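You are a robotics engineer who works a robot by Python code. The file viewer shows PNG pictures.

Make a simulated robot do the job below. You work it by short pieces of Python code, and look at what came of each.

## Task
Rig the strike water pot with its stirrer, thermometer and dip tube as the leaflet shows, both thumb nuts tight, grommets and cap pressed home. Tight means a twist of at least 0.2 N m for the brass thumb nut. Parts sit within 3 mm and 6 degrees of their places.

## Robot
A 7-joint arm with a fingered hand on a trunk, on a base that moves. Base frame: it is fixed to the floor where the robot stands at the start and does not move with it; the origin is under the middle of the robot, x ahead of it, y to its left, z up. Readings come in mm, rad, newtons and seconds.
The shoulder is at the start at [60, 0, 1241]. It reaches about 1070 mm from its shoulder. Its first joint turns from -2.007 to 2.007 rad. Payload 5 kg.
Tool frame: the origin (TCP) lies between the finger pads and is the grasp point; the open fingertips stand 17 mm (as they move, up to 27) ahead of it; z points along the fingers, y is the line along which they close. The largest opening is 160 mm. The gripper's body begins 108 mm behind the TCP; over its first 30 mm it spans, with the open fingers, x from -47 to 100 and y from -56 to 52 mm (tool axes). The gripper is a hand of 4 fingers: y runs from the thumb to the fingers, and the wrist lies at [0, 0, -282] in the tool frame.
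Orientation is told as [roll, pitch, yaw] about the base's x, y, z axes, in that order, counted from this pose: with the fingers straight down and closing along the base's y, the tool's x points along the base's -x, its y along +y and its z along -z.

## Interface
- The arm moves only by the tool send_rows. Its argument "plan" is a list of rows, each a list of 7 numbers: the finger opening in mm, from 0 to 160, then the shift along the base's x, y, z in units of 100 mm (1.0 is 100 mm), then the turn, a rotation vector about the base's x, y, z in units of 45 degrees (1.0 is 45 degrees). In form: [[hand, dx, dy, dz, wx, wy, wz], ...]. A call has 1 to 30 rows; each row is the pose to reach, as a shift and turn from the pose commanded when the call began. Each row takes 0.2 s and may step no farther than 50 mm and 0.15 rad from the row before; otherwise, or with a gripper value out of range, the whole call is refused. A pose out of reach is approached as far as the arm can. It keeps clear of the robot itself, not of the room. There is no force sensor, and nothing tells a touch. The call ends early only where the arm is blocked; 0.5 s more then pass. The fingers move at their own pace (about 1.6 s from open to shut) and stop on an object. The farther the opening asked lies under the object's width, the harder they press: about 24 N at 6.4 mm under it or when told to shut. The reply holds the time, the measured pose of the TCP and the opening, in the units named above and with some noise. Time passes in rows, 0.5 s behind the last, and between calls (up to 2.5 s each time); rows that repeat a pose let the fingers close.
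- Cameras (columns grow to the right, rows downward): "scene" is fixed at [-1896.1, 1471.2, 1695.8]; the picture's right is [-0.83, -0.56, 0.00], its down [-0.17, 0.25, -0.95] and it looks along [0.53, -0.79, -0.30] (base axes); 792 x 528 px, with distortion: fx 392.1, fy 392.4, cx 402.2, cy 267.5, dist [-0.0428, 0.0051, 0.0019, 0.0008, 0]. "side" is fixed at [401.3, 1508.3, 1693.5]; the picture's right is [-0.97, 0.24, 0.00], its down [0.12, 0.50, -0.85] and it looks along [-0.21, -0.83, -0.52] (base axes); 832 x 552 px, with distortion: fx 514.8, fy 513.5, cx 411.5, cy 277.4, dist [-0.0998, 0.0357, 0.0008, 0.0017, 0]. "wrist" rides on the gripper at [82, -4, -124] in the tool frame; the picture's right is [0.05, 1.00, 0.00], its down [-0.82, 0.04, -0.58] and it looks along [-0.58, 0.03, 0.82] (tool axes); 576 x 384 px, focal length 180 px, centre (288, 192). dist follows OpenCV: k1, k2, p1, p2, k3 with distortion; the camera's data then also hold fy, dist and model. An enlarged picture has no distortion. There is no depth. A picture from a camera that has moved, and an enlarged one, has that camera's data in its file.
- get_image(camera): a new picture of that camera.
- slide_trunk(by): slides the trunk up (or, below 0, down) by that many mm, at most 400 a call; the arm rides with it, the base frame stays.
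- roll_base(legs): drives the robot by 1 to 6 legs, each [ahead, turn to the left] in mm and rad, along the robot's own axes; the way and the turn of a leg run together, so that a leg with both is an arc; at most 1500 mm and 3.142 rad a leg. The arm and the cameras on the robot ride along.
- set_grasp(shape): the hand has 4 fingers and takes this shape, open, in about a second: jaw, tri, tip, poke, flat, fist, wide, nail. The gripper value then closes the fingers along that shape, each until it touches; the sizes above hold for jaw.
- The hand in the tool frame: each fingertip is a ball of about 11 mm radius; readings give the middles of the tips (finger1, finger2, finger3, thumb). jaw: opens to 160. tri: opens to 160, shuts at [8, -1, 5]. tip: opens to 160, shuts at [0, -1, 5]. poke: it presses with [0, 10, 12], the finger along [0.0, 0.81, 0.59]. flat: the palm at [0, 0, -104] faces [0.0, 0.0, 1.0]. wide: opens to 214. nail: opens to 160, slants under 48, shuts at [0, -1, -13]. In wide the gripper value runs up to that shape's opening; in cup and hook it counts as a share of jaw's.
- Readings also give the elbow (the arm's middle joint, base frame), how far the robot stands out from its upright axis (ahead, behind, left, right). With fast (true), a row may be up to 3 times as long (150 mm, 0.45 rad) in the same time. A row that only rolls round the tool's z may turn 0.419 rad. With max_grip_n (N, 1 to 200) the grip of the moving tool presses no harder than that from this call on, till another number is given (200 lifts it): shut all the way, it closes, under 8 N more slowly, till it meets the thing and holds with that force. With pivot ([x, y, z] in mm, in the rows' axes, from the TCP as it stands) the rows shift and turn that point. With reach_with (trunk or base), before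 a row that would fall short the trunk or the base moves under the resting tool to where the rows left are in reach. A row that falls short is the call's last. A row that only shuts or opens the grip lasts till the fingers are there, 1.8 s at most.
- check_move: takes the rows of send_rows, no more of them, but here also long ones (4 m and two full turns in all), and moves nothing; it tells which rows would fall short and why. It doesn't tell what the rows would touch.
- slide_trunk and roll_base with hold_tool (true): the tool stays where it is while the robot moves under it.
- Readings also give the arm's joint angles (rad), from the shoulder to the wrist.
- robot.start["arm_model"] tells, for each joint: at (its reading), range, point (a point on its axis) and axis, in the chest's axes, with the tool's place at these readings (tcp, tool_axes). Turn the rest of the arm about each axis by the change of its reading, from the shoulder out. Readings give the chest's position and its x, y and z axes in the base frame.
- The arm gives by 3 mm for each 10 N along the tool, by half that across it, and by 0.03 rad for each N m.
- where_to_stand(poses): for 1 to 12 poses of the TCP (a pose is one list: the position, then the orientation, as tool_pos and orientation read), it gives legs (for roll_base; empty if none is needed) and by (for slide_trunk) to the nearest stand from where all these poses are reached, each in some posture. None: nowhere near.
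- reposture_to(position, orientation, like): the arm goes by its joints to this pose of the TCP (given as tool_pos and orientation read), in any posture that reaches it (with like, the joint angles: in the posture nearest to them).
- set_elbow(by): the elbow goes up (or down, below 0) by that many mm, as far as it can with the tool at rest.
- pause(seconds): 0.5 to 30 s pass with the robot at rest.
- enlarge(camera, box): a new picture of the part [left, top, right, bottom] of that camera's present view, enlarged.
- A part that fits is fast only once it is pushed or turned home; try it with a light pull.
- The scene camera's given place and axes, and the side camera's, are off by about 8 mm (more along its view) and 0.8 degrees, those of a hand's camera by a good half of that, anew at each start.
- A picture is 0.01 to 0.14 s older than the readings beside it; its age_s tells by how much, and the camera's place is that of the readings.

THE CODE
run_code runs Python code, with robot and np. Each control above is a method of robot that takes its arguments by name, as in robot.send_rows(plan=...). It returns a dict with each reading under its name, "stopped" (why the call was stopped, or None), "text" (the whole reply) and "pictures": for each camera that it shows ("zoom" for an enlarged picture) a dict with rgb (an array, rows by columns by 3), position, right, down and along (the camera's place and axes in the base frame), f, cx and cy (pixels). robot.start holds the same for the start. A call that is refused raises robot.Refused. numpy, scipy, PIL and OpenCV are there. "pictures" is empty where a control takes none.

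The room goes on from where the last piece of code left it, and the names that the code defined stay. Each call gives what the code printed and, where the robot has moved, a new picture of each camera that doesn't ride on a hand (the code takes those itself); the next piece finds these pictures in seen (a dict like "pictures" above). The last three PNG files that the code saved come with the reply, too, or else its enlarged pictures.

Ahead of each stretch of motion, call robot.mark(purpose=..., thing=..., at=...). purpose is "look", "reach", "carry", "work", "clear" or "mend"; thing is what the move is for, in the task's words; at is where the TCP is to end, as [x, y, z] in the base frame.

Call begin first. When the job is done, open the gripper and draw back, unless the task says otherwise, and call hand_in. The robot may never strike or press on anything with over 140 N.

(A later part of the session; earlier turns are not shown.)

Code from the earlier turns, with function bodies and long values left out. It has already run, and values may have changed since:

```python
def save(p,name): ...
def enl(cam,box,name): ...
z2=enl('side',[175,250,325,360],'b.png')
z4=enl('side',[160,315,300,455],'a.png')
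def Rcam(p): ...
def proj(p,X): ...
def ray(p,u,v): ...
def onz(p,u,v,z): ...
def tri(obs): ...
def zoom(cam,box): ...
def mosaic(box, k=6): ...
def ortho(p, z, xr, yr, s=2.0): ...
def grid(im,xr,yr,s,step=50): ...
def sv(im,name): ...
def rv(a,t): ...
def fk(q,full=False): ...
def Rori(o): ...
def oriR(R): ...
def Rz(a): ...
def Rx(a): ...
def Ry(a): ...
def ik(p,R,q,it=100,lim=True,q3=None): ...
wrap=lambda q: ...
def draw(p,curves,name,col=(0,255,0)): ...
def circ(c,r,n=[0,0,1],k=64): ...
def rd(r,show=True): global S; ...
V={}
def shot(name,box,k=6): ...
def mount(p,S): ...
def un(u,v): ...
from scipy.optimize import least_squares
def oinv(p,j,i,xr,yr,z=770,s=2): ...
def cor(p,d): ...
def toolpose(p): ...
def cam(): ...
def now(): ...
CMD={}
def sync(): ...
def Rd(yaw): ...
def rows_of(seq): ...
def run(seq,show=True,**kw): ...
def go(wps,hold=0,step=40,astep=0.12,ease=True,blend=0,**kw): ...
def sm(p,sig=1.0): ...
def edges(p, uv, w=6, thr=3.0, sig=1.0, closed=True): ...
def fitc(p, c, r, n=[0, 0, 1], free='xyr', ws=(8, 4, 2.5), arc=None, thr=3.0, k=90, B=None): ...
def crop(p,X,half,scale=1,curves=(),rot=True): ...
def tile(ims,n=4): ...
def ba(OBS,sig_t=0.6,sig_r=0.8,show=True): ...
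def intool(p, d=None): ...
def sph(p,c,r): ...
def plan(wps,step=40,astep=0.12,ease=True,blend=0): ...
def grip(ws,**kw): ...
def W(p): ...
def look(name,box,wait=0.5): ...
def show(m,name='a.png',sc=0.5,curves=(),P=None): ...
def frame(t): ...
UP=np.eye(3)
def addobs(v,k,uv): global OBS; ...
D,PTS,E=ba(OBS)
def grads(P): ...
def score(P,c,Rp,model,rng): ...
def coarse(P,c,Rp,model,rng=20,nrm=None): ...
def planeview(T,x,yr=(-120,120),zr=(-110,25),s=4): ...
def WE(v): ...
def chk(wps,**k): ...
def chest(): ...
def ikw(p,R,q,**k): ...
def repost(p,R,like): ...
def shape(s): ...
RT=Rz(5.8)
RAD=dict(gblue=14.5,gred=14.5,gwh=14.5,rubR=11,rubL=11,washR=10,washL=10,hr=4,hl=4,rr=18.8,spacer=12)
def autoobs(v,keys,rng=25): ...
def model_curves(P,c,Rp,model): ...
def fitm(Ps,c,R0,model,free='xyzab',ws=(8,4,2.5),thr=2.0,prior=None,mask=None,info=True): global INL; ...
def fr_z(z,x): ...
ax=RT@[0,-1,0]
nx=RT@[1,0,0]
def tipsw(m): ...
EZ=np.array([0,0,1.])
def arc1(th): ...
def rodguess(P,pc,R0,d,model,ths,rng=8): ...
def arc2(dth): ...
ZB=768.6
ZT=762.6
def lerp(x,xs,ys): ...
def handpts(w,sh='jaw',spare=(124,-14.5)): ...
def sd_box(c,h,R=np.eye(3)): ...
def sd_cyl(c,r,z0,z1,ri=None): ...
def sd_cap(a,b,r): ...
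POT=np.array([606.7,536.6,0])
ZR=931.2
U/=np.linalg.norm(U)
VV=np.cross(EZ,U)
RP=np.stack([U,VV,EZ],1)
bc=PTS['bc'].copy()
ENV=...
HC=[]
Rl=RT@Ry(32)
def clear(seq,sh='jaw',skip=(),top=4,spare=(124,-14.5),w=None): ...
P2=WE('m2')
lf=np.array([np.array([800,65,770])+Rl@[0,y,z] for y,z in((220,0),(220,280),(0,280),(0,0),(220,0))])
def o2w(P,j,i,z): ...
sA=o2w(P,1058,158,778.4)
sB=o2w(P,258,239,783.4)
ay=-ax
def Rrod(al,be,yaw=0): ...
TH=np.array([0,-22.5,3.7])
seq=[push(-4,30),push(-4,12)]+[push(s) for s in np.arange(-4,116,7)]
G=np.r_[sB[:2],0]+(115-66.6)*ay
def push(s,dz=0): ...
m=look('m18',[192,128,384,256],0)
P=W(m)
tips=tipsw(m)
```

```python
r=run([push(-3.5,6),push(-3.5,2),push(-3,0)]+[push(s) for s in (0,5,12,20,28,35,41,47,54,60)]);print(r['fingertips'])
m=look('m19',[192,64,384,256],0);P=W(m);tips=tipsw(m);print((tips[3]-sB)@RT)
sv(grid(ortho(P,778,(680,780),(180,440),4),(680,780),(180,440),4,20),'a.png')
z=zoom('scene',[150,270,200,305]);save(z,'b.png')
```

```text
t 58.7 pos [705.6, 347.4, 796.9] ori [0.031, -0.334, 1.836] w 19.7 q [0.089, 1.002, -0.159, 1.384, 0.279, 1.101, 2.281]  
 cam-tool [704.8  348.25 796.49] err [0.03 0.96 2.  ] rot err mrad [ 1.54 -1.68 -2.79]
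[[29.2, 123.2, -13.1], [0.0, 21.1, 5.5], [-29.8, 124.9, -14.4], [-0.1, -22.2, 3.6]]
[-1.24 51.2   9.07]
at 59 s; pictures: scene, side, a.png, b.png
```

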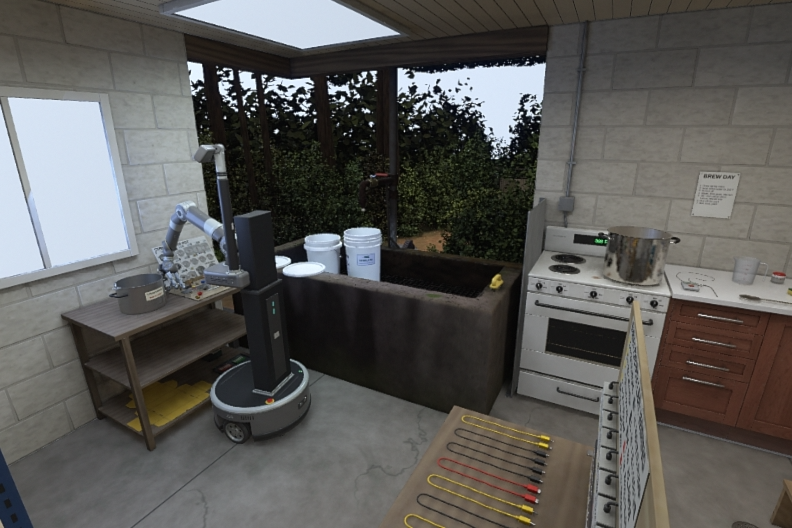

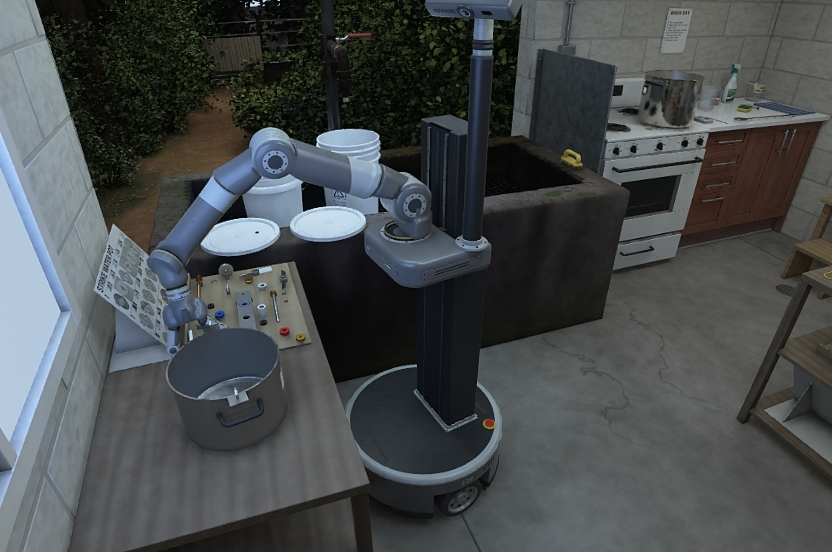

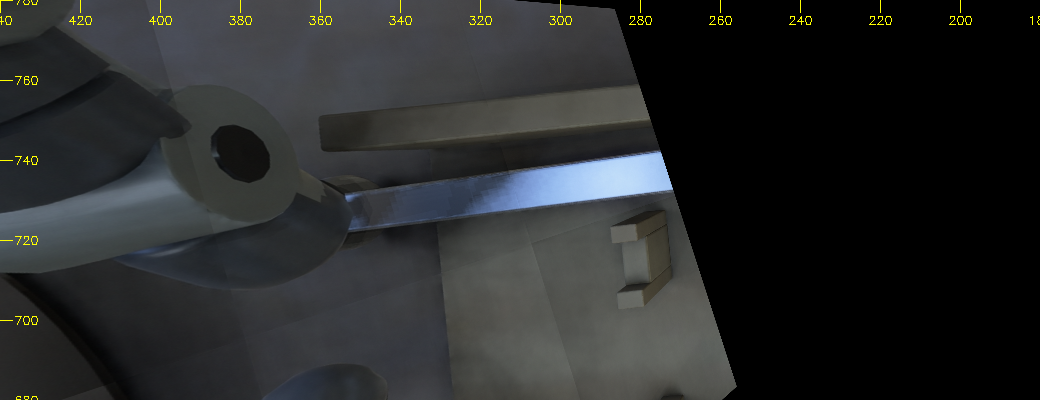

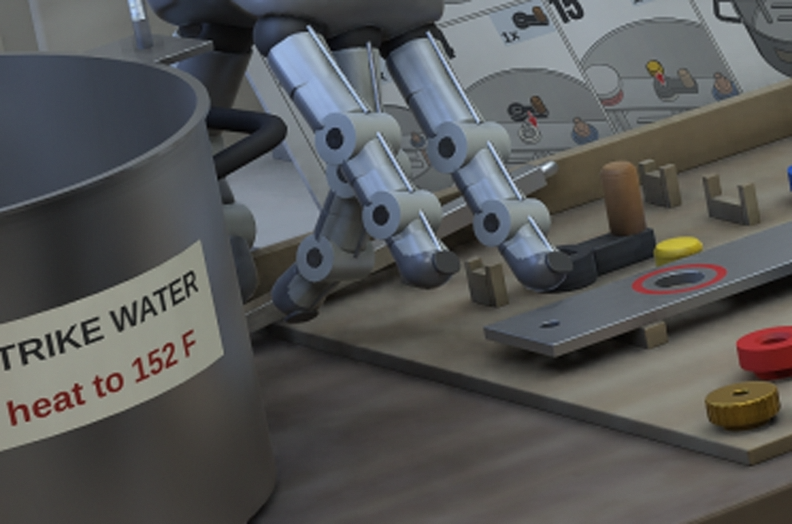

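```python
ZT=760.6;ENV['table']=sd_box(bc+RT@[250,0,ZT-15],[280,800,15],RT)
def push2(s,z):
    p,R,w=push(max(s,55));B=np.r_[sB[:2],0]+(s-9.7)*ay+np.interp(s,[45,62],[-1.8,-0.3])*nx+z*EZ
    return (B-R@TH,R,20)
seq=[push2(58,797),push2(50,797),push2(45,796),push2(45,792),push2(46,790.3),push2(50,790),push2(56,789.3),push2(63,788.6),push2(71,788),push2(79,787.7),push2(86,787.5)]
clear(seq,'tip')
r=run(seq);print(r['fingertips'])
m=look('m20',[192,64,384,256],0);P=W(m);tips=tipsw(m);print((tips[3]-sB)@RT)
sv(grid(ortho(P,776,(680,780),(240,460),4),(680,780),(240,460),4,20),'a.png')
z=zoom('scene',[150,270,200,305]);save(z,'b.png')
```

```text
clear: th-rail -1.0@5, f1-bar 4.9@8, f2-board 9.3@6, th-board 9.4@4
t 61.4 pos [704.9, 368.9, 796.8] ori [0.047, -0.415, 1.942] w 18.5 q [0.11, 1.065, -0.117, 1.272, 0.223, 1.241, 2.173]  
 cam-tool [705.67 371.29 795.8 ] err [1.57 0.66 3.66] rot err mrad [  0.81 -11.74  -3.01]
[[29.2, 123.2, -13.1], [0.0, 21.1, 5.5], [-29.8, 124.9, -14.4], [0.1, -21.1, 3.7]]
[ 0.08 76.24  8.02]
at 61 s; pictures: scene, side, a.png, b.png
```

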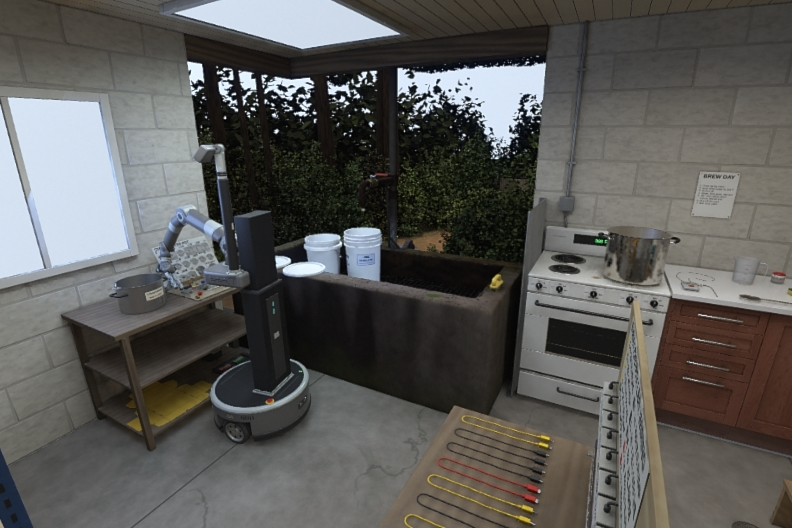

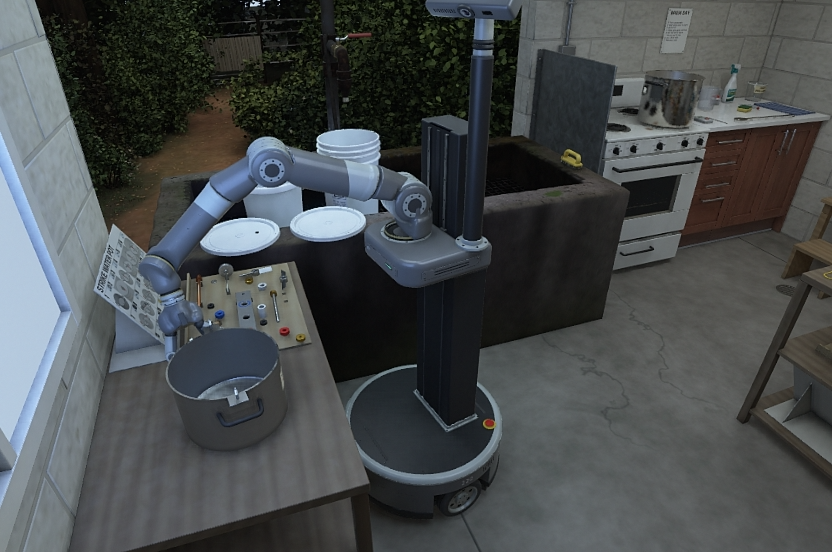

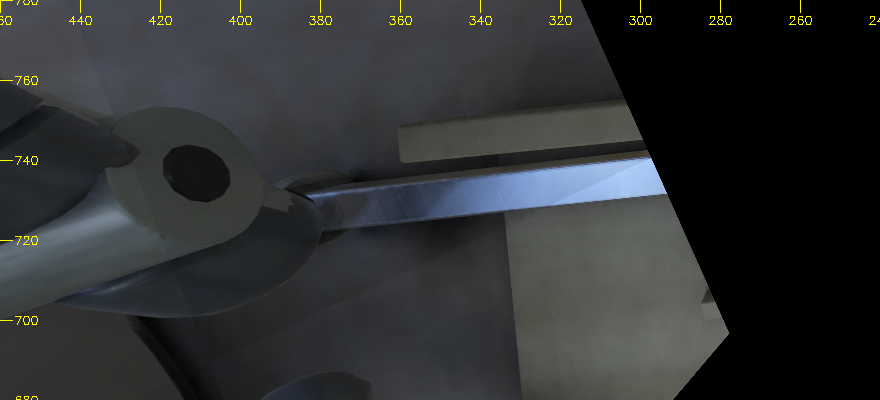

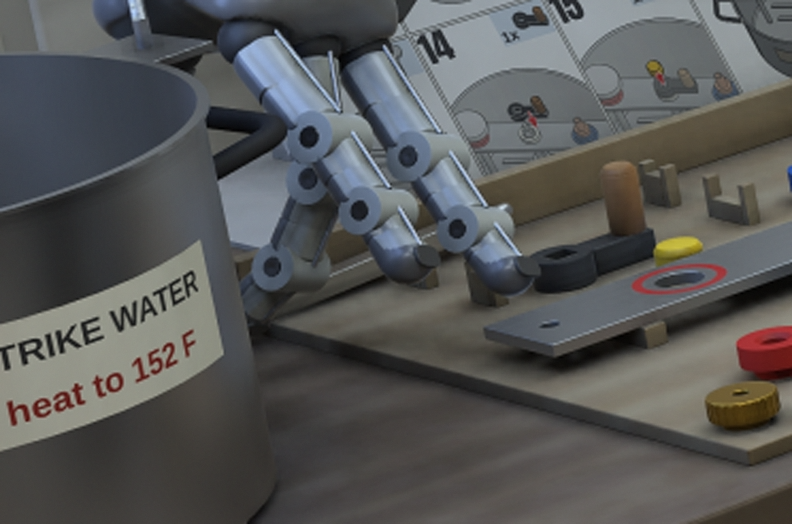

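```python
def push2(s,z,lat=0):
    p,R,w=push(min(max(s,55),119));B=np.r_[sB[:2],0]+(s-9.7)*ay+lat*nx+z*EZ
    return (B-R@TH,R,20)
seq=[push2(88,789,0.3),push2(93,789.3,0.6),push2(99,789.3,1),push2(105,789.3,1.2),push2(109,789.3,1.2)]
clear(seq,'tip')
r=run(seq);print(r['fingertips'])
m=look('m21',[192,0,384,256],0);P=W(m);tips=tipsw(m);print((tips[3]-sB)@RT)
sv(grid(ortho(P,776,(680,780),(240,460),4),(680,780),(240,460),4,20),'a.png')
```

```text
clear: f1-bar 7.3@0, f3-handleR1 8.8@4, th-table 16.1@0, f3-handleR0 17.2@4
t 62.9 pos [707.2, 389.8, 797.6] ori [0.079, -0.49, 2.023] w 19.8 q [0.122, 1.145, -0.084, 1.122, 0.143, 1.415, 2.087]  
 cam-tool [707.59 391.15 795.97] err [ 3.02 -0.38  1.67] rot err mrad [ 5.88 -6.94 -3.96]
[[29.2, 123.2, -13.1], [0.0, 21.1, 5.5], [-29.8, 124.9, -14.4], [-0.4, -25.0, 5.1]]
[  6.1  100.42   6.56]
at 63 s; pictures: scene, side, a.png
```

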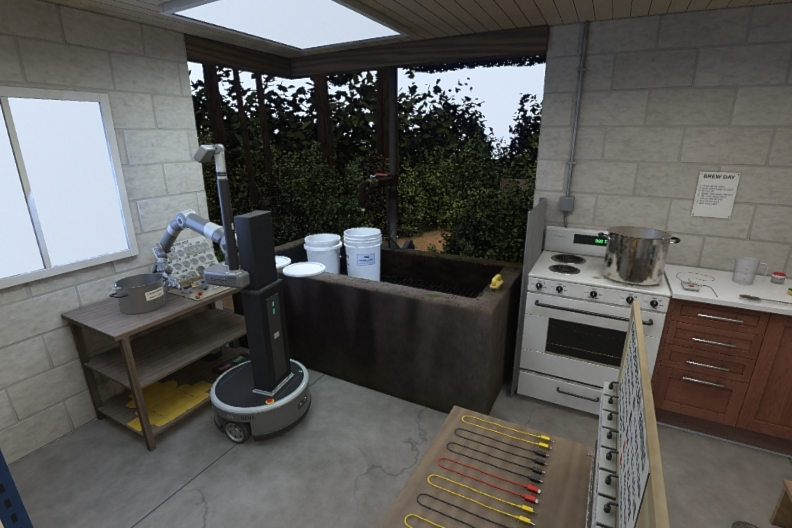

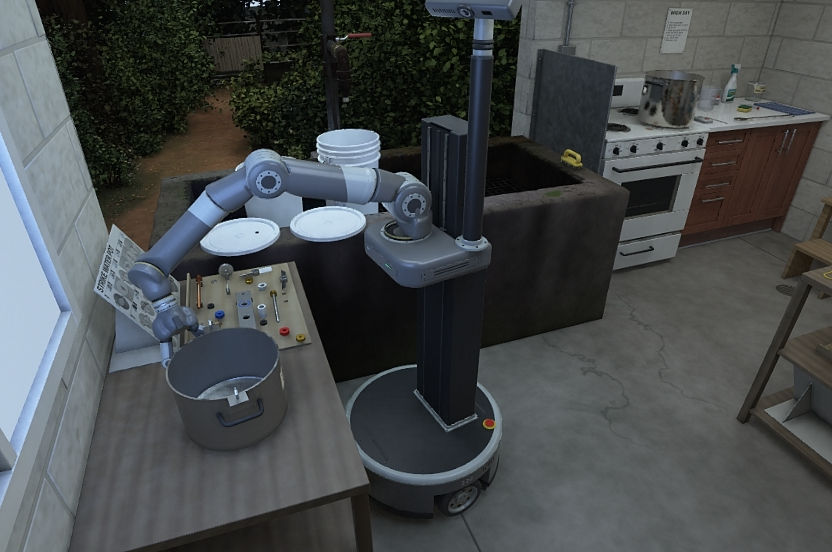

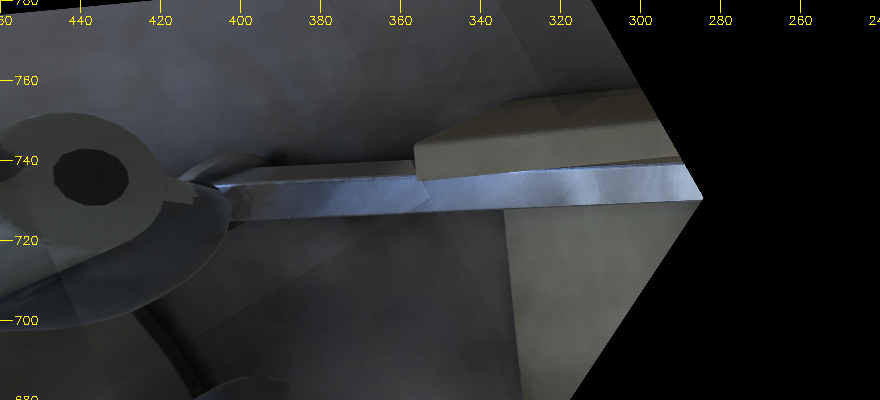

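```python
def push3(s,z,lat,yaw):
    R=Rrod(28,-5,yaw);B=np.r_[sB[:2],0]+(s-9.7)*ay+lat*nx+z*EZ
    return (B-R@TH,R,20)
seq=[push3(113,789.3,3,24),push3(119,789.3,4.5,26),push3(125,789.3,5.5,28),push3(129,789.3,6,29),push3(129,795,6,29),push3(126,808,6,28)]
clear(seq,'tip')
r=run(seq,show=False)
Rg=Rrod(14,-5,-3)
wp=[(np.array([730,361,822.]),Rg,24)];clear(plan(wp,step=20,astep=0.1),'tip')
r=go(wp,step=20,astep=0.1)
m=look('m22',[160,64,416,320]);P=W(m)
sv(grid(ortho(P,776,(680,780),(240,470),5),(680,780),(240,470),5,20),'a.png');show(m,'b.png',0.5)
```

```text
clear: f3-handleR1 -3.6@4, f3-handleR0 0.7@3, f3-handleR2 10.0@5, f1-bar 16.2@0
  clear: f3-handleR1 -11.1@7, f3-handleR2 5.3@3, f3-handleR0 14.6@0, f2-handleR1 18.6@0
t 66.6 pos [729.6, 358.1, 820.0] ori [0.081, -0.255, 1.613] w 23.4 q [0.0, 0.998, -0.248, 1.307, 0.246, 1.166, 2.557]  
 cam-tool [728.99 359.08 820.98] err [-1.01 -1.92 -1.02] rot err mrad [ 9.6  -6.05 14.04]
at 67 s; pictures: scene, side, a.png, b.png
```

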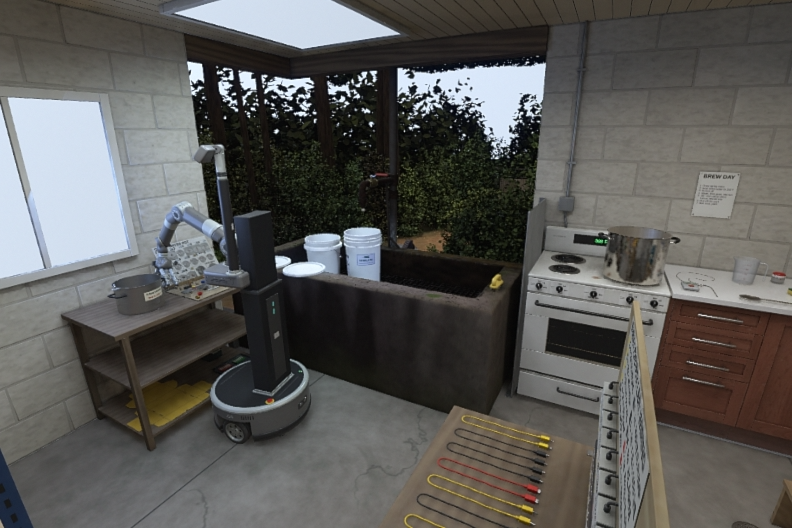

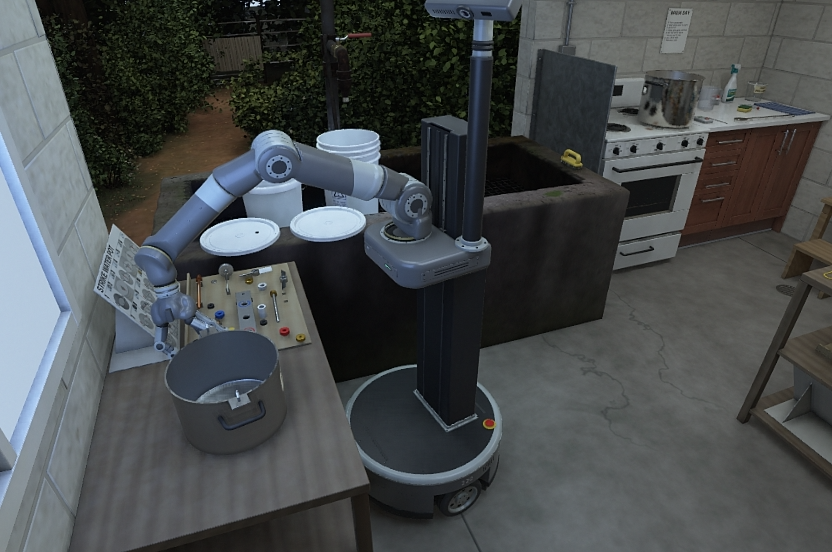

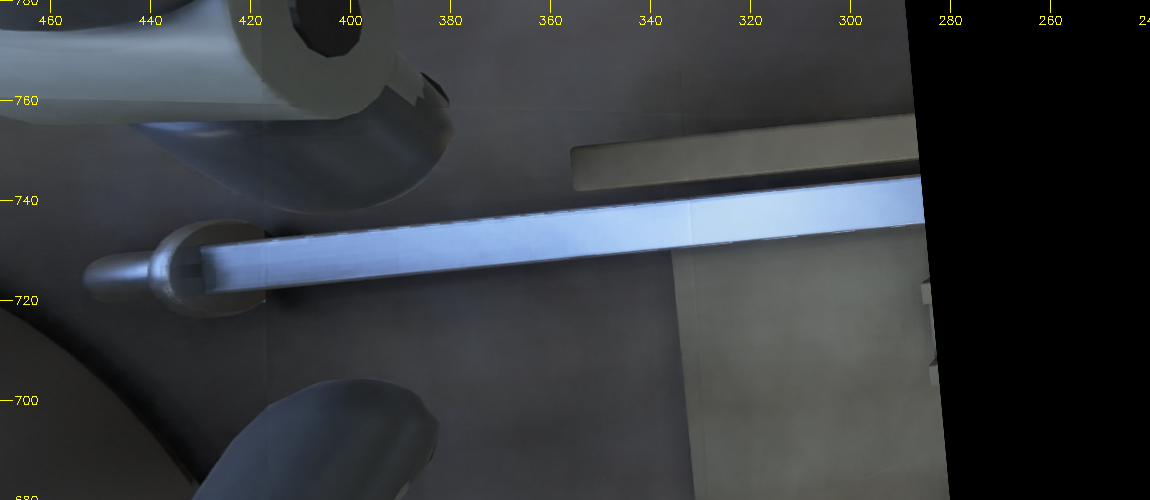

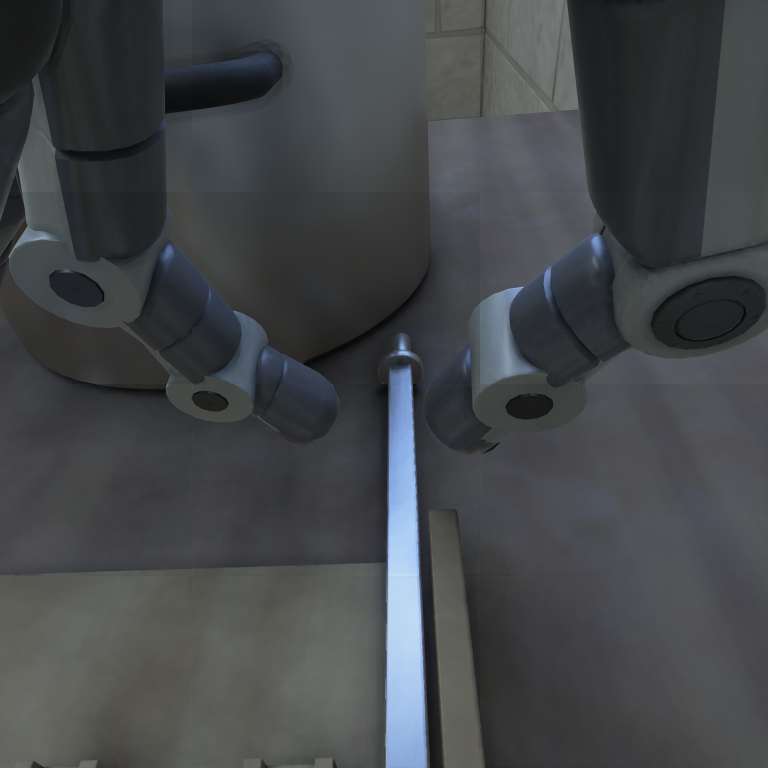

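```python
def calfixed(obs,extra=None):
    def res(d):
        r=[(proj(cor(p,d),X)-uv)/s for p,X,uv,s in obs];return np.r_[np.ravel(r),d[:2]/8,d[2]/15,d[3:6]/14]
    s=least_squares(res,np.zeros(6),loss='soft_l1');print('cal',s.x,'res',np.round(s.fun[:-6],1));return s.x
so=[(z2,PTS['gred'],(595,392),2),(z2,PTS['nutN'],(673,427),2),(z2,PTS['nutF'],(418,148),2),(z2,PTS['gwh'],(484,175),2),(z2,PTS['washR'],(238,157),2),(z2,PTS['hr'],(387,217),2),(z2,PTS['rubR'],(223,273),2),(z2,PTS['gblue'],(268,313),2),
    (z4,PTS['studL'],(442,282),2),(z4,POT+139.7*U+[0,0,960.2],(344,18),3)]
DS=calfixed(so)
so=so[-2:]
for k in('gred','gwh','washR','hr','rubR','gblue','rubL','spacer'):
    P=cor(z2,DS);x,fr,_=fitc(P,PTS[k],RAD[k],free='xy',ws=(4,3,2))
    if fr>.5: so.append((z2,PTS[k],proj(P,x[:3]),0.4))
P=cor(z4,DS);x,fr,_=fitc(P,[POT[0],POT[1],ZR],123.6,free='xy',ws=(5,3,2),k=240);print(x,fr);so.append((z4,np.array([POT[0],POT[1],ZR]),proj(P,x[:3]),0.4))
DS=calfixed(so)
def side(box): return cor(zoom('side',box),DS)
MRIM=[('c',0,123.6,'all')];MRIM2=[('c',0,123.6,'all'),('c',0,119.6,'all')]
c0,_=fitm(cor(z4,DS),[POT[0],POT[1],ZR],UP,MRIM2,free='xy',ws=(4,2))
P=side([160,315,300,455]);c=coarse(P,c0,UP,MRIM2,40);c,_=fitm(P,c,UP,MRIM2,free='xy',ws=(4,2));print('shift',c-c0)
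draw(P,model_curves(P,c,UP,MRIM2)+[PTS['studL']],'a.png')
```

```text
cal [ 1.87 -0.36 -3.43 -0.12 -0.67  8.65] res [-0.6  1.6  0.3  0.  -0.1 -0.6 -0.1 -0.6  0.6 -0.7  0.3  0.3 -0.1  0.5 -0.2  0.6  0.5 -0.4 -0.7 -0.4]
[606.98 537.11 931.2  123.6 ] 0.7208333333333333
cal [ 2.08 -0.54 -3.92  0.3  -0.57  7.87] res [ 0.1 -0.1 -0.8 -0.2 -0.3  0.6  0.2 -0.4 -2.4 -0.6  0.6 -0.3  0.4  0.2  0.5  1.2 -0.1 -0.4 -0.2  0.5 -0.1 -0.4]
  fit [606.69 536.81 931.2 ] axis [0.0, 0.0, 1.0]   inl 0.35 rms 0.24
  fit [604.15 545.31 931.2 ] axis [0.0, 0.0, 1.0]   inl 0.25 rms 0.38
shift [-2.54  8.5   0.  ]
at 67 s; pictures: a.png
```

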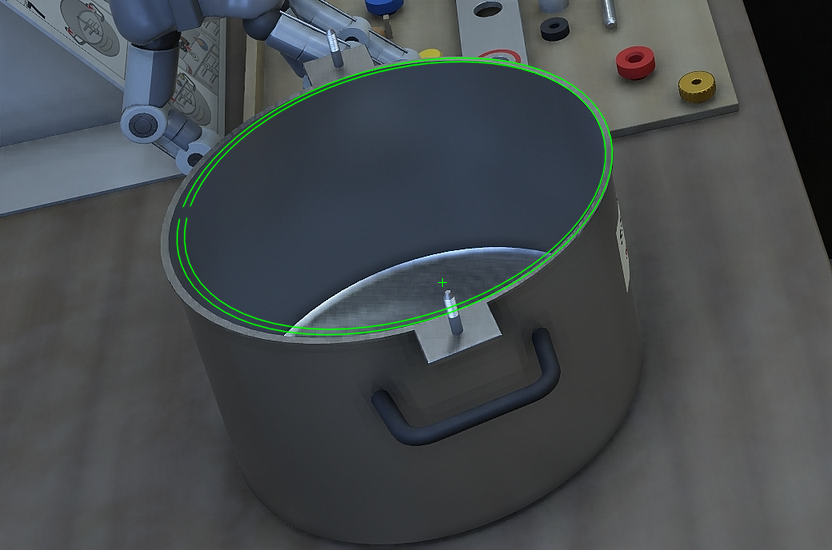

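```python
P0=cor(z4,DS);print(onz(P0,442.5,282.5,960.2),onz(P0,344.5,18.5,960.2))
a_,b_=onz(P,448.5,292.5,960.2),onz(P,332.5,31.5,960.2);print(a_,b_,np.linalg.norm(a_-b_))
c,Rp=fitm(P,np.r_[(a_+b_)[:2]/2,ZR],UP,MRIM,free='xy',ws=(5,3,2))
def setpot(c,u):
    global POT,U,VV,RP
    POT=np.r_[c[:2],0];U=np.r_[u[:2],0]/np.linalg.norm(u[:2]);VV=np.cross(EZ,U);RP=np.stack([U,VV,EZ],1)
    ENV['pot']=sd_cyl(POT,123.6,ZT,ZR,119.5)
    for s,nm in((1,'R'),(-1,'L')):
        h=[POT+s*a*U+b*VV+[0,0,888] for a,b in((114,45),(162,45),(162,-45),(114,-45))]
        for i in range(3): ENV['handle%s%d'%(nm,i)]=sd_cap(h[i],h[i+1],5.5)
        ENV['tab'+nm]=sd_box(POT+s*137*U+[0,0,ZR-1.5],[15,20,1.5],RP);ENV['stud'+nm]=sd_cyl(POT+s*139.7*U,3,ZR,960.5)
    print('pot',POT,'azimuth',np.degrees(np.arctan2(U[1],U[0])))
print(np.degrees(np.arctan2(U[1],U[0])));setpot(c,b_-a_)
draw(P,model_curves(P,c,UP,MRIM2),'a.png')
clear([(*now(),24)],'tip');print(S['fingertips'])
P=W(V['m22'])
def o2w(P,j,i,z): return onz(P,*oinv(P,j,i,(680,780),(240,470),776,5),z)
sB=o2w(P,203,270,775.8);sM=o2w(P,680,225,778.6);print(sB,sM)
ay2=(sB-sM)/np.linalg.norm(sB-sM);COM=sB-66.6*ay2-[0,0,5];print('COM',COM,np.degrees(np.arctan2(-ay2[0],ay2[1])))
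G=COM.copy();G[2]=773.3
for al,be,dy in((14,-5,0),(18,-5,0),(22,-6,0),(22,-6,2)):
    R=Rrod(al,be,-0.7);p=G+dy*ay-R@[0,-1,5];print(al,be)
    clear([(p,R,22)],'tip',top=6);clear([(p+[0,0,h],R,10) for h in(0,)],'tip',spare=(96,3.6),top=6);clear([(p+[0,0,h]-ay*h*.3,R,10) for h in(25,50,75,100)],'tip',spare=(96,3.6),top=3)
```

```text
[569.36 671.99 960.2 ] [641.84 403.85 960.2 ]
[565.9  680.72 960.2 ] [648.08 416.78 960.2 ] 276.43492421139473
  fit [608.36 546.84 931.2 ] axis [0.0, 0.0, 1.0]   inl 0.82 rms 0.25
-74.5737102687804
pot [608.36 546.84   0.  ] azimuth -72.70522181746995
  clear: f3-handleR1 0.5@0, f3-handleR2 7.0@0, th-rail 17.3@0, f3-handleR0 33.3@0
[[29.2, 123.2, -13.1], [-0.4, 22.3, 6.1], [-30.0, 124.4, -13.9], [0.5, -24.9, 4.4]]
[725.87 429.54 775.8 ] [735.18 332.37 778.6 ]
COM [732.22 363.27 772.71] 5.476614270982292
14 -5
  clear: th-table -0.3@0, f2-table 2.7@0, f1-bar 10.3@0, th-rail 11.5@0, f2-board 13.2@0, th-board 13.5@0
  clear: f1-board -3.7@0, th-table 0.2@0, f2-table 2.2@0, f1-table 4.3@0, th-rail 9.3@0, th-board 11.6@0
  clear: th-rail 4.1@0, f3-handleR1 13.2@2, f3-handleR2 18.2@3
18 -5
  clear: th-table -0.3@0, f2-table 2.7@0, f1-bar 8.7@0, th-rail 10.9@0, f2-board 13.3@0, th-board 13.5@0
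  clear: f1-board -5.8@0, th-table 0.2@0, f2-table 2.2@0, f1-table 2.2@0, th-rail 8.5@0, th-board 11.5@0
  clear: th-rail 4.0@0, f3-handleR1 14.0@2, f3-handleR2 19.0@3
22 -6
  clear: th-table -0.7@0, f2-table 3.1@0, f1-bar 8.5@0, th-rail 10.5@0, th-board 13.3@0, f2-board 13.4@0
  clear: f1-board -6.0@0, th-table -0.1@0, f1-table 2.0@0, f2-table 2.5@0, th-rail 7.8@0, th-board 11.4@0
  clear: th-rail 3.8@0, f3-handleR1 13.8@2, f3-handleR2 18.5@2
22 -6
  clear: th-table -0.7@0, f2-table 3.1@0, f1-bar 9.2@0, th-rail 12.1@0, f1-board 13.6@0, th-board 15.1@0
  clear: f1-board -6.0@0, th-table -0.1@0, f1-table 2.0@0, f2-table 2.5@0, th-rail 9.5@0, th-board 13.3@0
  clear: th-rail 5.5@0, f3-handleR1 12.1@2, f3-handleR2 17.3@2
at 67 s; pictures: a.png
```

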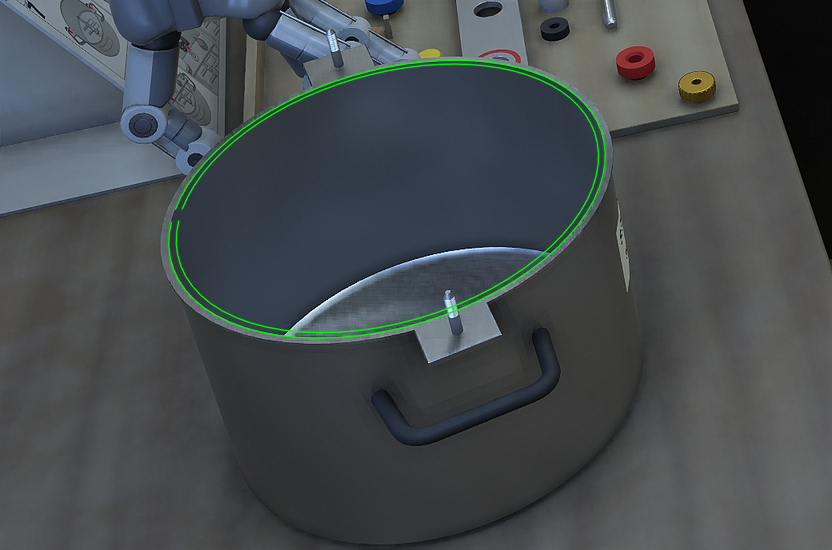

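```python
_sp=setpot
def setpot(c,u):
    _sp(c,u);ENV['pot']=sd_cyl(POT,128,ZT,ZR,123.6)
setpot(POT,U)
SH={'s':'tip'}
def clear(seq,sh=None,skip=(),top=4,spare=(124,-14.5),w=None,ok=()):
    sh=sh or SH['s'];best={}
    for i,(p,R,ww) in enumerate(seq):
        X,r,nm=handpts(ww if w is None else w,sh,spare);X=p+X@R.T;nm=np.array(nm)
        for k,f in ENV.items():
            if k in skip: continue
            d=f(X)-r
            if d.min()>30: continue
            for part in set(nm):
                if part+'-'+k in ok: continue
                dd=d[nm==part].min()
                if (part,k) not in best or dd<best[(part,k)][0]: best[(part,k)]=(dd,i)
    o=sorted(best.items(),key=lambda t:t[1][0])[:top];print('  clear:',', '.join('%s-%s %.1f@%d'%(a,b,d,i) for (a,b),(d,i) in o));return o[0][1][0] if o else 30
def srun(seq,need=3,skip=(),ok=(),spare=(124,-14.5),w=None,**kw):
    if clear(seq,skip=skip,ok=ok,spare=spare,w=w)<need: raise RuntimeError('not clear, nothing moved')
    return run(seq,**kw)
def sgo(wps,hold=0,step=40,astep=0.12,ease=True,blend=0,**kw):
    seq=plan(wps,step,astep,ease,blend);seq+=[seq[-1]]*hold
    return srun(seq,**kw)
Rg=Rrod(12,-6,-0.3);G=COM.copy();G[2]=773.6;pg=G-Rg@[0,-1,5]
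r=sgo([(pg+[0,-4,24],Rg,24),(pg+[0,0,8],Rg,24),(pg,Rg,24)],step=[10,8,4],need=-1)
m=look('m23',[224,128,352,256],0);P=W(m);tips=tipsw(m);print((tips-G)@RT)
show(m,sc=0.7,P=P,curves=[[sB-150*ay2,sB]])
```

```text
pot [608.36 546.84   0.  ] azimuth -72.70522181746995
  clear: th-table -0.5@7, f3-handleR1 -0.2@0, f2-table 3.5@7, th-rail 8.8@2
t 69.1 pos [732.7, 361.2, 782.5] ori [0.103, -0.205, 1.641] w 23.3 q [-0.026, 1.098, -0.264, 1.218, 0.218, 1.176, 2.573]  
 cam-tool [731.93 362.49 781.06] err [0.09 0.3  2.49] rot err mrad [-1.95 -3.72 -1.99]
[[-122.48  -31.11   26.68]
 [ -23.14    1.07    3.85]
 [-122.7    26.5    41.07]
 [  21.78   -0.1     2.81]]
at 69 s; pictures: scene, side, a.png
```

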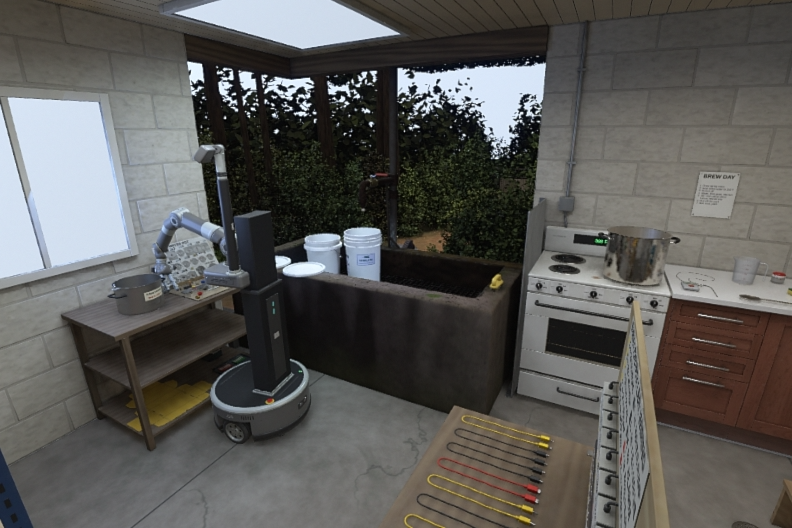

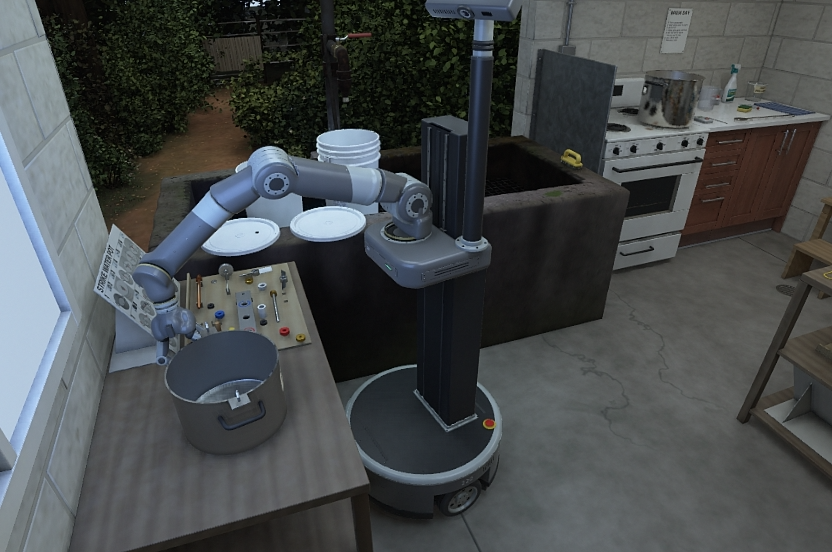

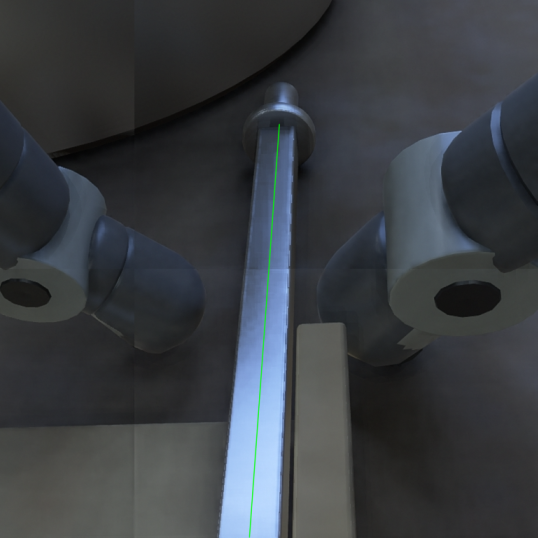

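```python
Rg=Rrod(9,-2.5,-0.3);G[2]=774.3;pg=G-Rg@[0,-1,5]
r=srun([(pg,Rg,18),(pg,Rg,14),(pg,Rg,4),(pg,Rg,4)],need=-1,show=False);print(r['fingertips'],r['width'])
p,R=now();print((np.array([p+R@t for t in r['fingertips']])-G)@RT)
r=srun([(pg+[0,0,h],Rg,4) for h in(3,8,15)],need=-1);print(r['fingertips'],r['width'])
m=look('m24',[224,32,352,288],0);T=intool(m)
p,R=toolpose(m);c=(COM+[0,0,15.7]-91.4*ay2-p)@R;Rr=R.T@fr_z(-ay2,[0,0,1])
MS3=[('q',-155,-105,5),('q',-75,-1,5),('c',-158,10,'all'),('s',-182,-166,5)]
show(m,sc=0.6,P=T,curves=model_curves(T,c,Rr,MS3))
```

```text
clear: th-table 1.8@0, f2-table 2.3@2, f1-bar 9.2@0, th-rail 9.5@2
[[29.8, 104.4, 0.0], [0.5, 11.7, 4.7], [-29.1, 103.8, -0.8], [0.0, -14.5, 2.8]] 10.0
[[-104.37  -28.21    4.35]
 [ -11.52    0.73    0.41]
 [-102.88   29.81   14.42]
 [  14.74    0.72    1.25]]
  clear: th-table 5.1@0, f2-table 5.3@0, f3-handleR1 6.2@2, th-rail 9.5@0
t 72.3 pos [731.0, 360.9, 795.3] ori [0.04, -0.159, 1.656] w 8.5 q [-0.073, 1.031, -0.291, 1.312, 0.241, 1.07, 2.608]  
 cam-tool [731.09 363.26 793.7 ] err [-0.42  0.84 -0.58] rot err mrad [ 2.58 -1.19 -2.01]
[[29.8, 94.7, 4.5], [0.5, 11.7, 4.7], [-29.8, 95.4, 4.7], [0.0, -14.5, 2.8]] 8.5
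at 72 s; pictures: scene, side, a.png
```

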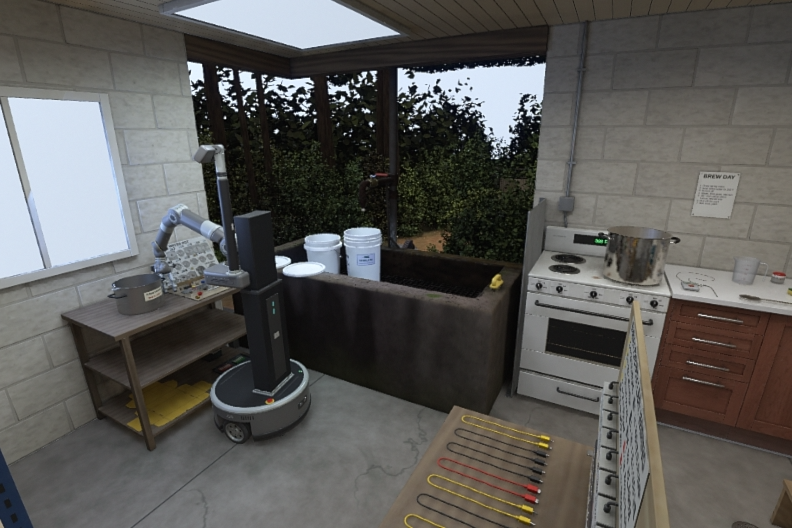

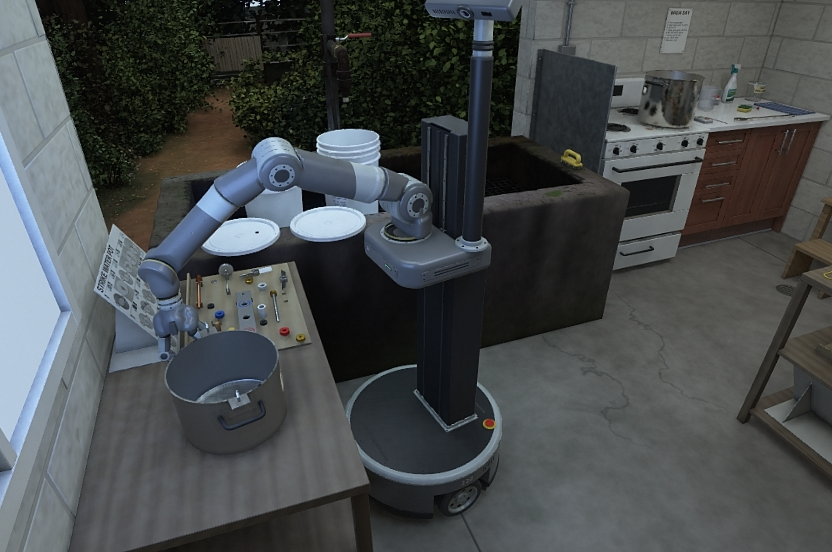

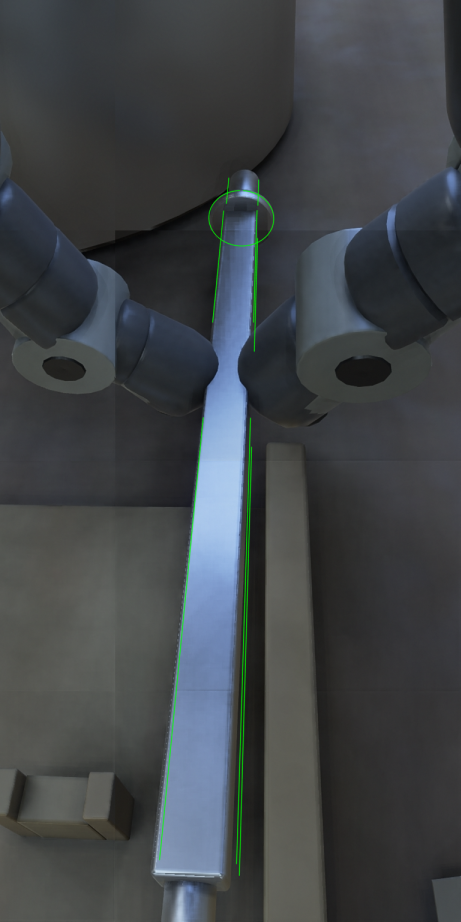

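```python
MS3=[('q',-155,-105,4.9),('q',-75,-1,4.9),('l',(5,-4,0),(5,4,0)),('c',-158,10,'all'),('s',-182,-166,5)]
best=None
for dz in(-2,0,2):
  for dy in(0,1):
    c2,R2=fitm(T,c+[0,dy,dz],Rr,MS3,free='xyzabc',ws=(12,6,3,2),prior=[1,1,.5,1,1,1],info=False)
    if best is None or INL>best[0]: best=(INL,c2,R2)
_,c2,R2=best;print(best[0],c2,R2.round(3),'pinch in shaft',(np.array([0,-1.4,4.2])-c2)@R2)
print('world top',p+R@c2,'axis',R@R2[:,2])
show(m,sc=0.6,P=T,curves=model_curves(T,c2,R2,MS3))
```

```text
0.5340501792114696 [ 91.02  -0.3  -12.34] [[-0.19 -0.02  0.98]
 [-0.06  1.    0.01]
 [-0.98 -0.06 -0.19]] pinch in shaft [  1.06  -0.31 -92.51]
world top [739.92 271.86 791.41] axis [ 0.09 -1.    0.03]
at 72 s; pictures: a.png
```

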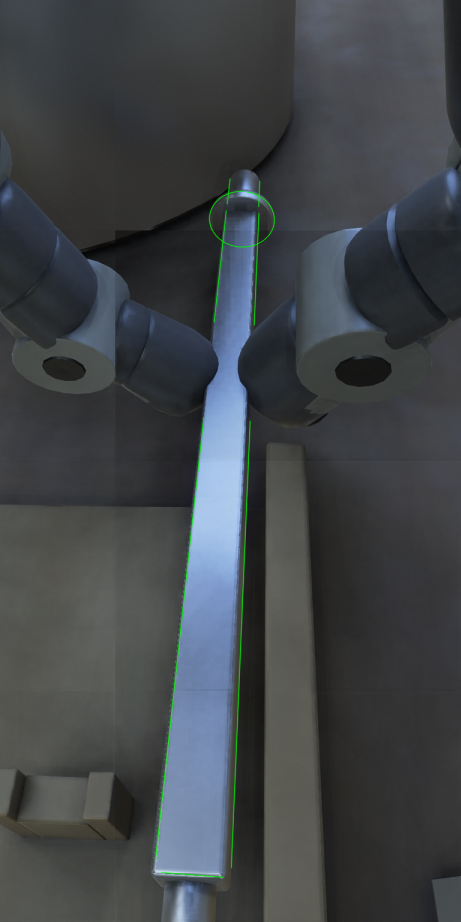

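```python
ZT=762.6;ENV['table']=sd_box(bc+RT@[250,0,ZT-15],[280,800,15],RT)
ENV['thcA']=sd_box([655.5,-16,ZB+11],[7,2.7,11],RT)
bend=(PTS['c3']+PTS['c4'])/2;bd=(PTS['hr']-PTS['hl']);bd/=np.linalg.norm(bd);print(bend,bd,PTS['nutF'],PTS['gwh'])
cS,RS=c2,R2
def tool_for(cw,Rw,ct,Rt):
    R=Rw@Rt.T;return cw-R@ct,R
top=bend+29*bd+[0,0,5+4]
Rw=rv(bd,np.radians(-6))@fr_z(bd+[0,0,0.02],[0,0,1])
pl,Rl_=tool_for(top+[0,0,3.2],Rw,cS,RS);print(pl,Rl_.round(2))
clear([(pl,Rl_,8)],spare=(95,4.5),top=6);clear([(pl,Rl_,24)],top=6)
wp=[(CMD['p']+[2,-12,20],None,None),(CMD['p']+[5,-70,50],Rl_,None),(np.array([690,190,848.]),None,None),(pl+[0,0,45],None,None),(pl+[0,0,6],None,None)]
seq=plan(wp,step=[12,20,25,25,12],blend=15);clear(seq[:-3],spare=(95,4.5),top=5)
def partclear(seq,pts,rad,skip=(),top=3):
    best={}
    for i,(p,R,w) in enumerate(seq):
        X=p+pts@R.T
        for k,f in ENV.items():
            if k in skip: continue
            d=(f(X)-rad).min()
            if k not in best or d<best[k][0]: best[k]=(d,i)
    o=sorted(best.items(),key=lambda t:t[1][0])[:top];print('  part clear:',', '.join('%s %.1f@%d'%(k,d,i) for k,(d,i) in o));return o[0][1][0]
def shaftpts(c,R): z=np.r_[np.arange(-182,8,6.),-159.5];return c+np.outer(z,R[:,2]),np.r_[np.full(len(z)-1,6.5),10]
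partclear(seq,*shaftpts(cS,RS),top=5)
for al,be in((15,0),(15,-3),(13,-3)):
    R=Rrod(al,be);pc=bend+14*bd+[0,0,4.7];clear([(pc-R@[0,-1,5],R,w) for w in(24,8)],'jaw',top=7)
```

```text
[603.55   0.64 784.34] [ 0.1 -1.   0. ] [584.85 -76.77 782.31] [539.7  -24.51 784.48]
[596.44  63.03 799.92] [[ 0.1  -0.99 -0.06]
 [-0.98 -0.11  0.16]
 [-0.17  0.04 -0.98]]
  clear: f1-wellc -6.5@0, th-bar -1.1@0, f2-bar -0.8@0, f1-well -0.4@0, f3-well 10.7@0, th-board 14.7@0
  clear: th-bar -1.5@0, f2-bar -0.4@0, th-board 14.3@0, f2-board 15.4@0, f1-wellc 19.5@0, th-table 20.3@0
  clear: th-rail 5.8@1, f3-handleR1 8.1@0, f1-board 14.3@0, f2-rail 17.1@1, f3-handleR0 18.4@0
  part clear: rail 2.4@0, bar 5.0@20, crB 8.5@0, pot 17.2@0, table 18.8@0
  clear: f3-bar 0.4@1, f1-board 0.7@0, f2-bar 4.2@1, th-bar 4.2@0, th-thcA 4.5@0, th-therm 6.4@0, f1-nutF 6.4@1
  clear: f3-bar 1.2@1, f1-board 1.5@1, th-thcA 3.0@0, th-bar 3.8@0, f2-bar 4.4@1, th-therm 4.9@0, f1-nutF 6.8@0
  clear: f3-bar 0.2@1, f1-board 2.5@1, th-thcA 3.1@0, th-bar 3.8@0, f2-bar 4.4@1, th-therm 5.0@0, f1-nutF 6.8@0
at 72 s; pictures: none, as the robot has not moved
```

```python
Rw=rv(bd,np.radians(-11))@fr_z(bd+[0,0,0.05],[0,0,1])
pin_w=bend+(29-92.5)*bd+[0,0,10.5]+1.5*nx
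pl,Rl_=tool_for(pin_w+92.5*Rw[:,2],Rw,cS,RS)
clear([(pl,Rl_,8)],spare=(94,4.7),top=6);clear([(pl,Rl_,24)],top=6)
wp=[(CMD['p']+[0,-12,20],None,None),(CMD['p']+[0,-70,52],None,None),(np.array([690,190,850.]),Rl_,None),(pl+[0,0,45],None,None),(pl+[0,0,9],None,None)]
seq=plan(wp,step=[12,20,25,25,12],blend=15)
assert partclear(seq,*shaftpts(cS,RS),top=5)>2
robot.mark(purpose='mend',thing='stirrer shaft (lay it on the bar for a grasp at its top end)',at=pl.tolist())
r=srun(seq,spare=(94,4.7));print(r['fingertips'])
m=look('m25',[224,32,352,288],0);T=intool(m)
c2,R2=fitm(T,cS,RS,MS3,free='xyzabc',ws=(12,6,3,2),prior=[1,1,.5,1,1,1]);print('pinch in shaft',(np.array([0,-1.4,4.2])-c2)@R2)
show(m,sc=0.5,P=T,curves=model_curves(T,c2,R2,MS3))
```

```text
clear: th-bar -2.4@0, f2-bar 0.7@0, f1-wellc 2.6@0, f1-well 8.3@0, th-board 13.4@0, f2-board 16.5@0
  clear: th-bar -3.3@0, f2-bar 1.8@0, th-board 12.4@0, f2-board 17.6@0, th-table 18.4@0, f2-table 23.6@0
  part clear: rail 2.9@0, bar 6.2@20, crB 8.1@0, pot 16.9@0, table 18.7@0
  clear: th-rail 5.9@1, th-bar 6.9@20, f3-handleR1 7.9@0, f2-bar 9.5@20
t 76.8 pos [598.8, 63.7, 808.9] ori [0.134, -0.137, 1.661] w 7.7 q [0.335, 0.845, -0.34, 1.693, 0.164, 1.011, 2.14]  
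 cam-tool [599.09  64.76 809.24] err [0.53 1.35 0.11] rot err mrad [-3.01  0.85 -1.94]
[[29.8, 94.7, 4.5], [0.5, 11.7, 4.7], [-30.4, 94.0, 3.4], [0.4, -14.7, 3.9]]
  fit [91.66  1.03  2.9 ] axis [0.994, 0.016, -0.112] xaxis [-0.111, -0.065, -0.992] inl 0.43 rms 0.31
pinch in shaft [  9.01  -0.4  -91.26]
at 77 s; pictures: scene, side, a.png
```

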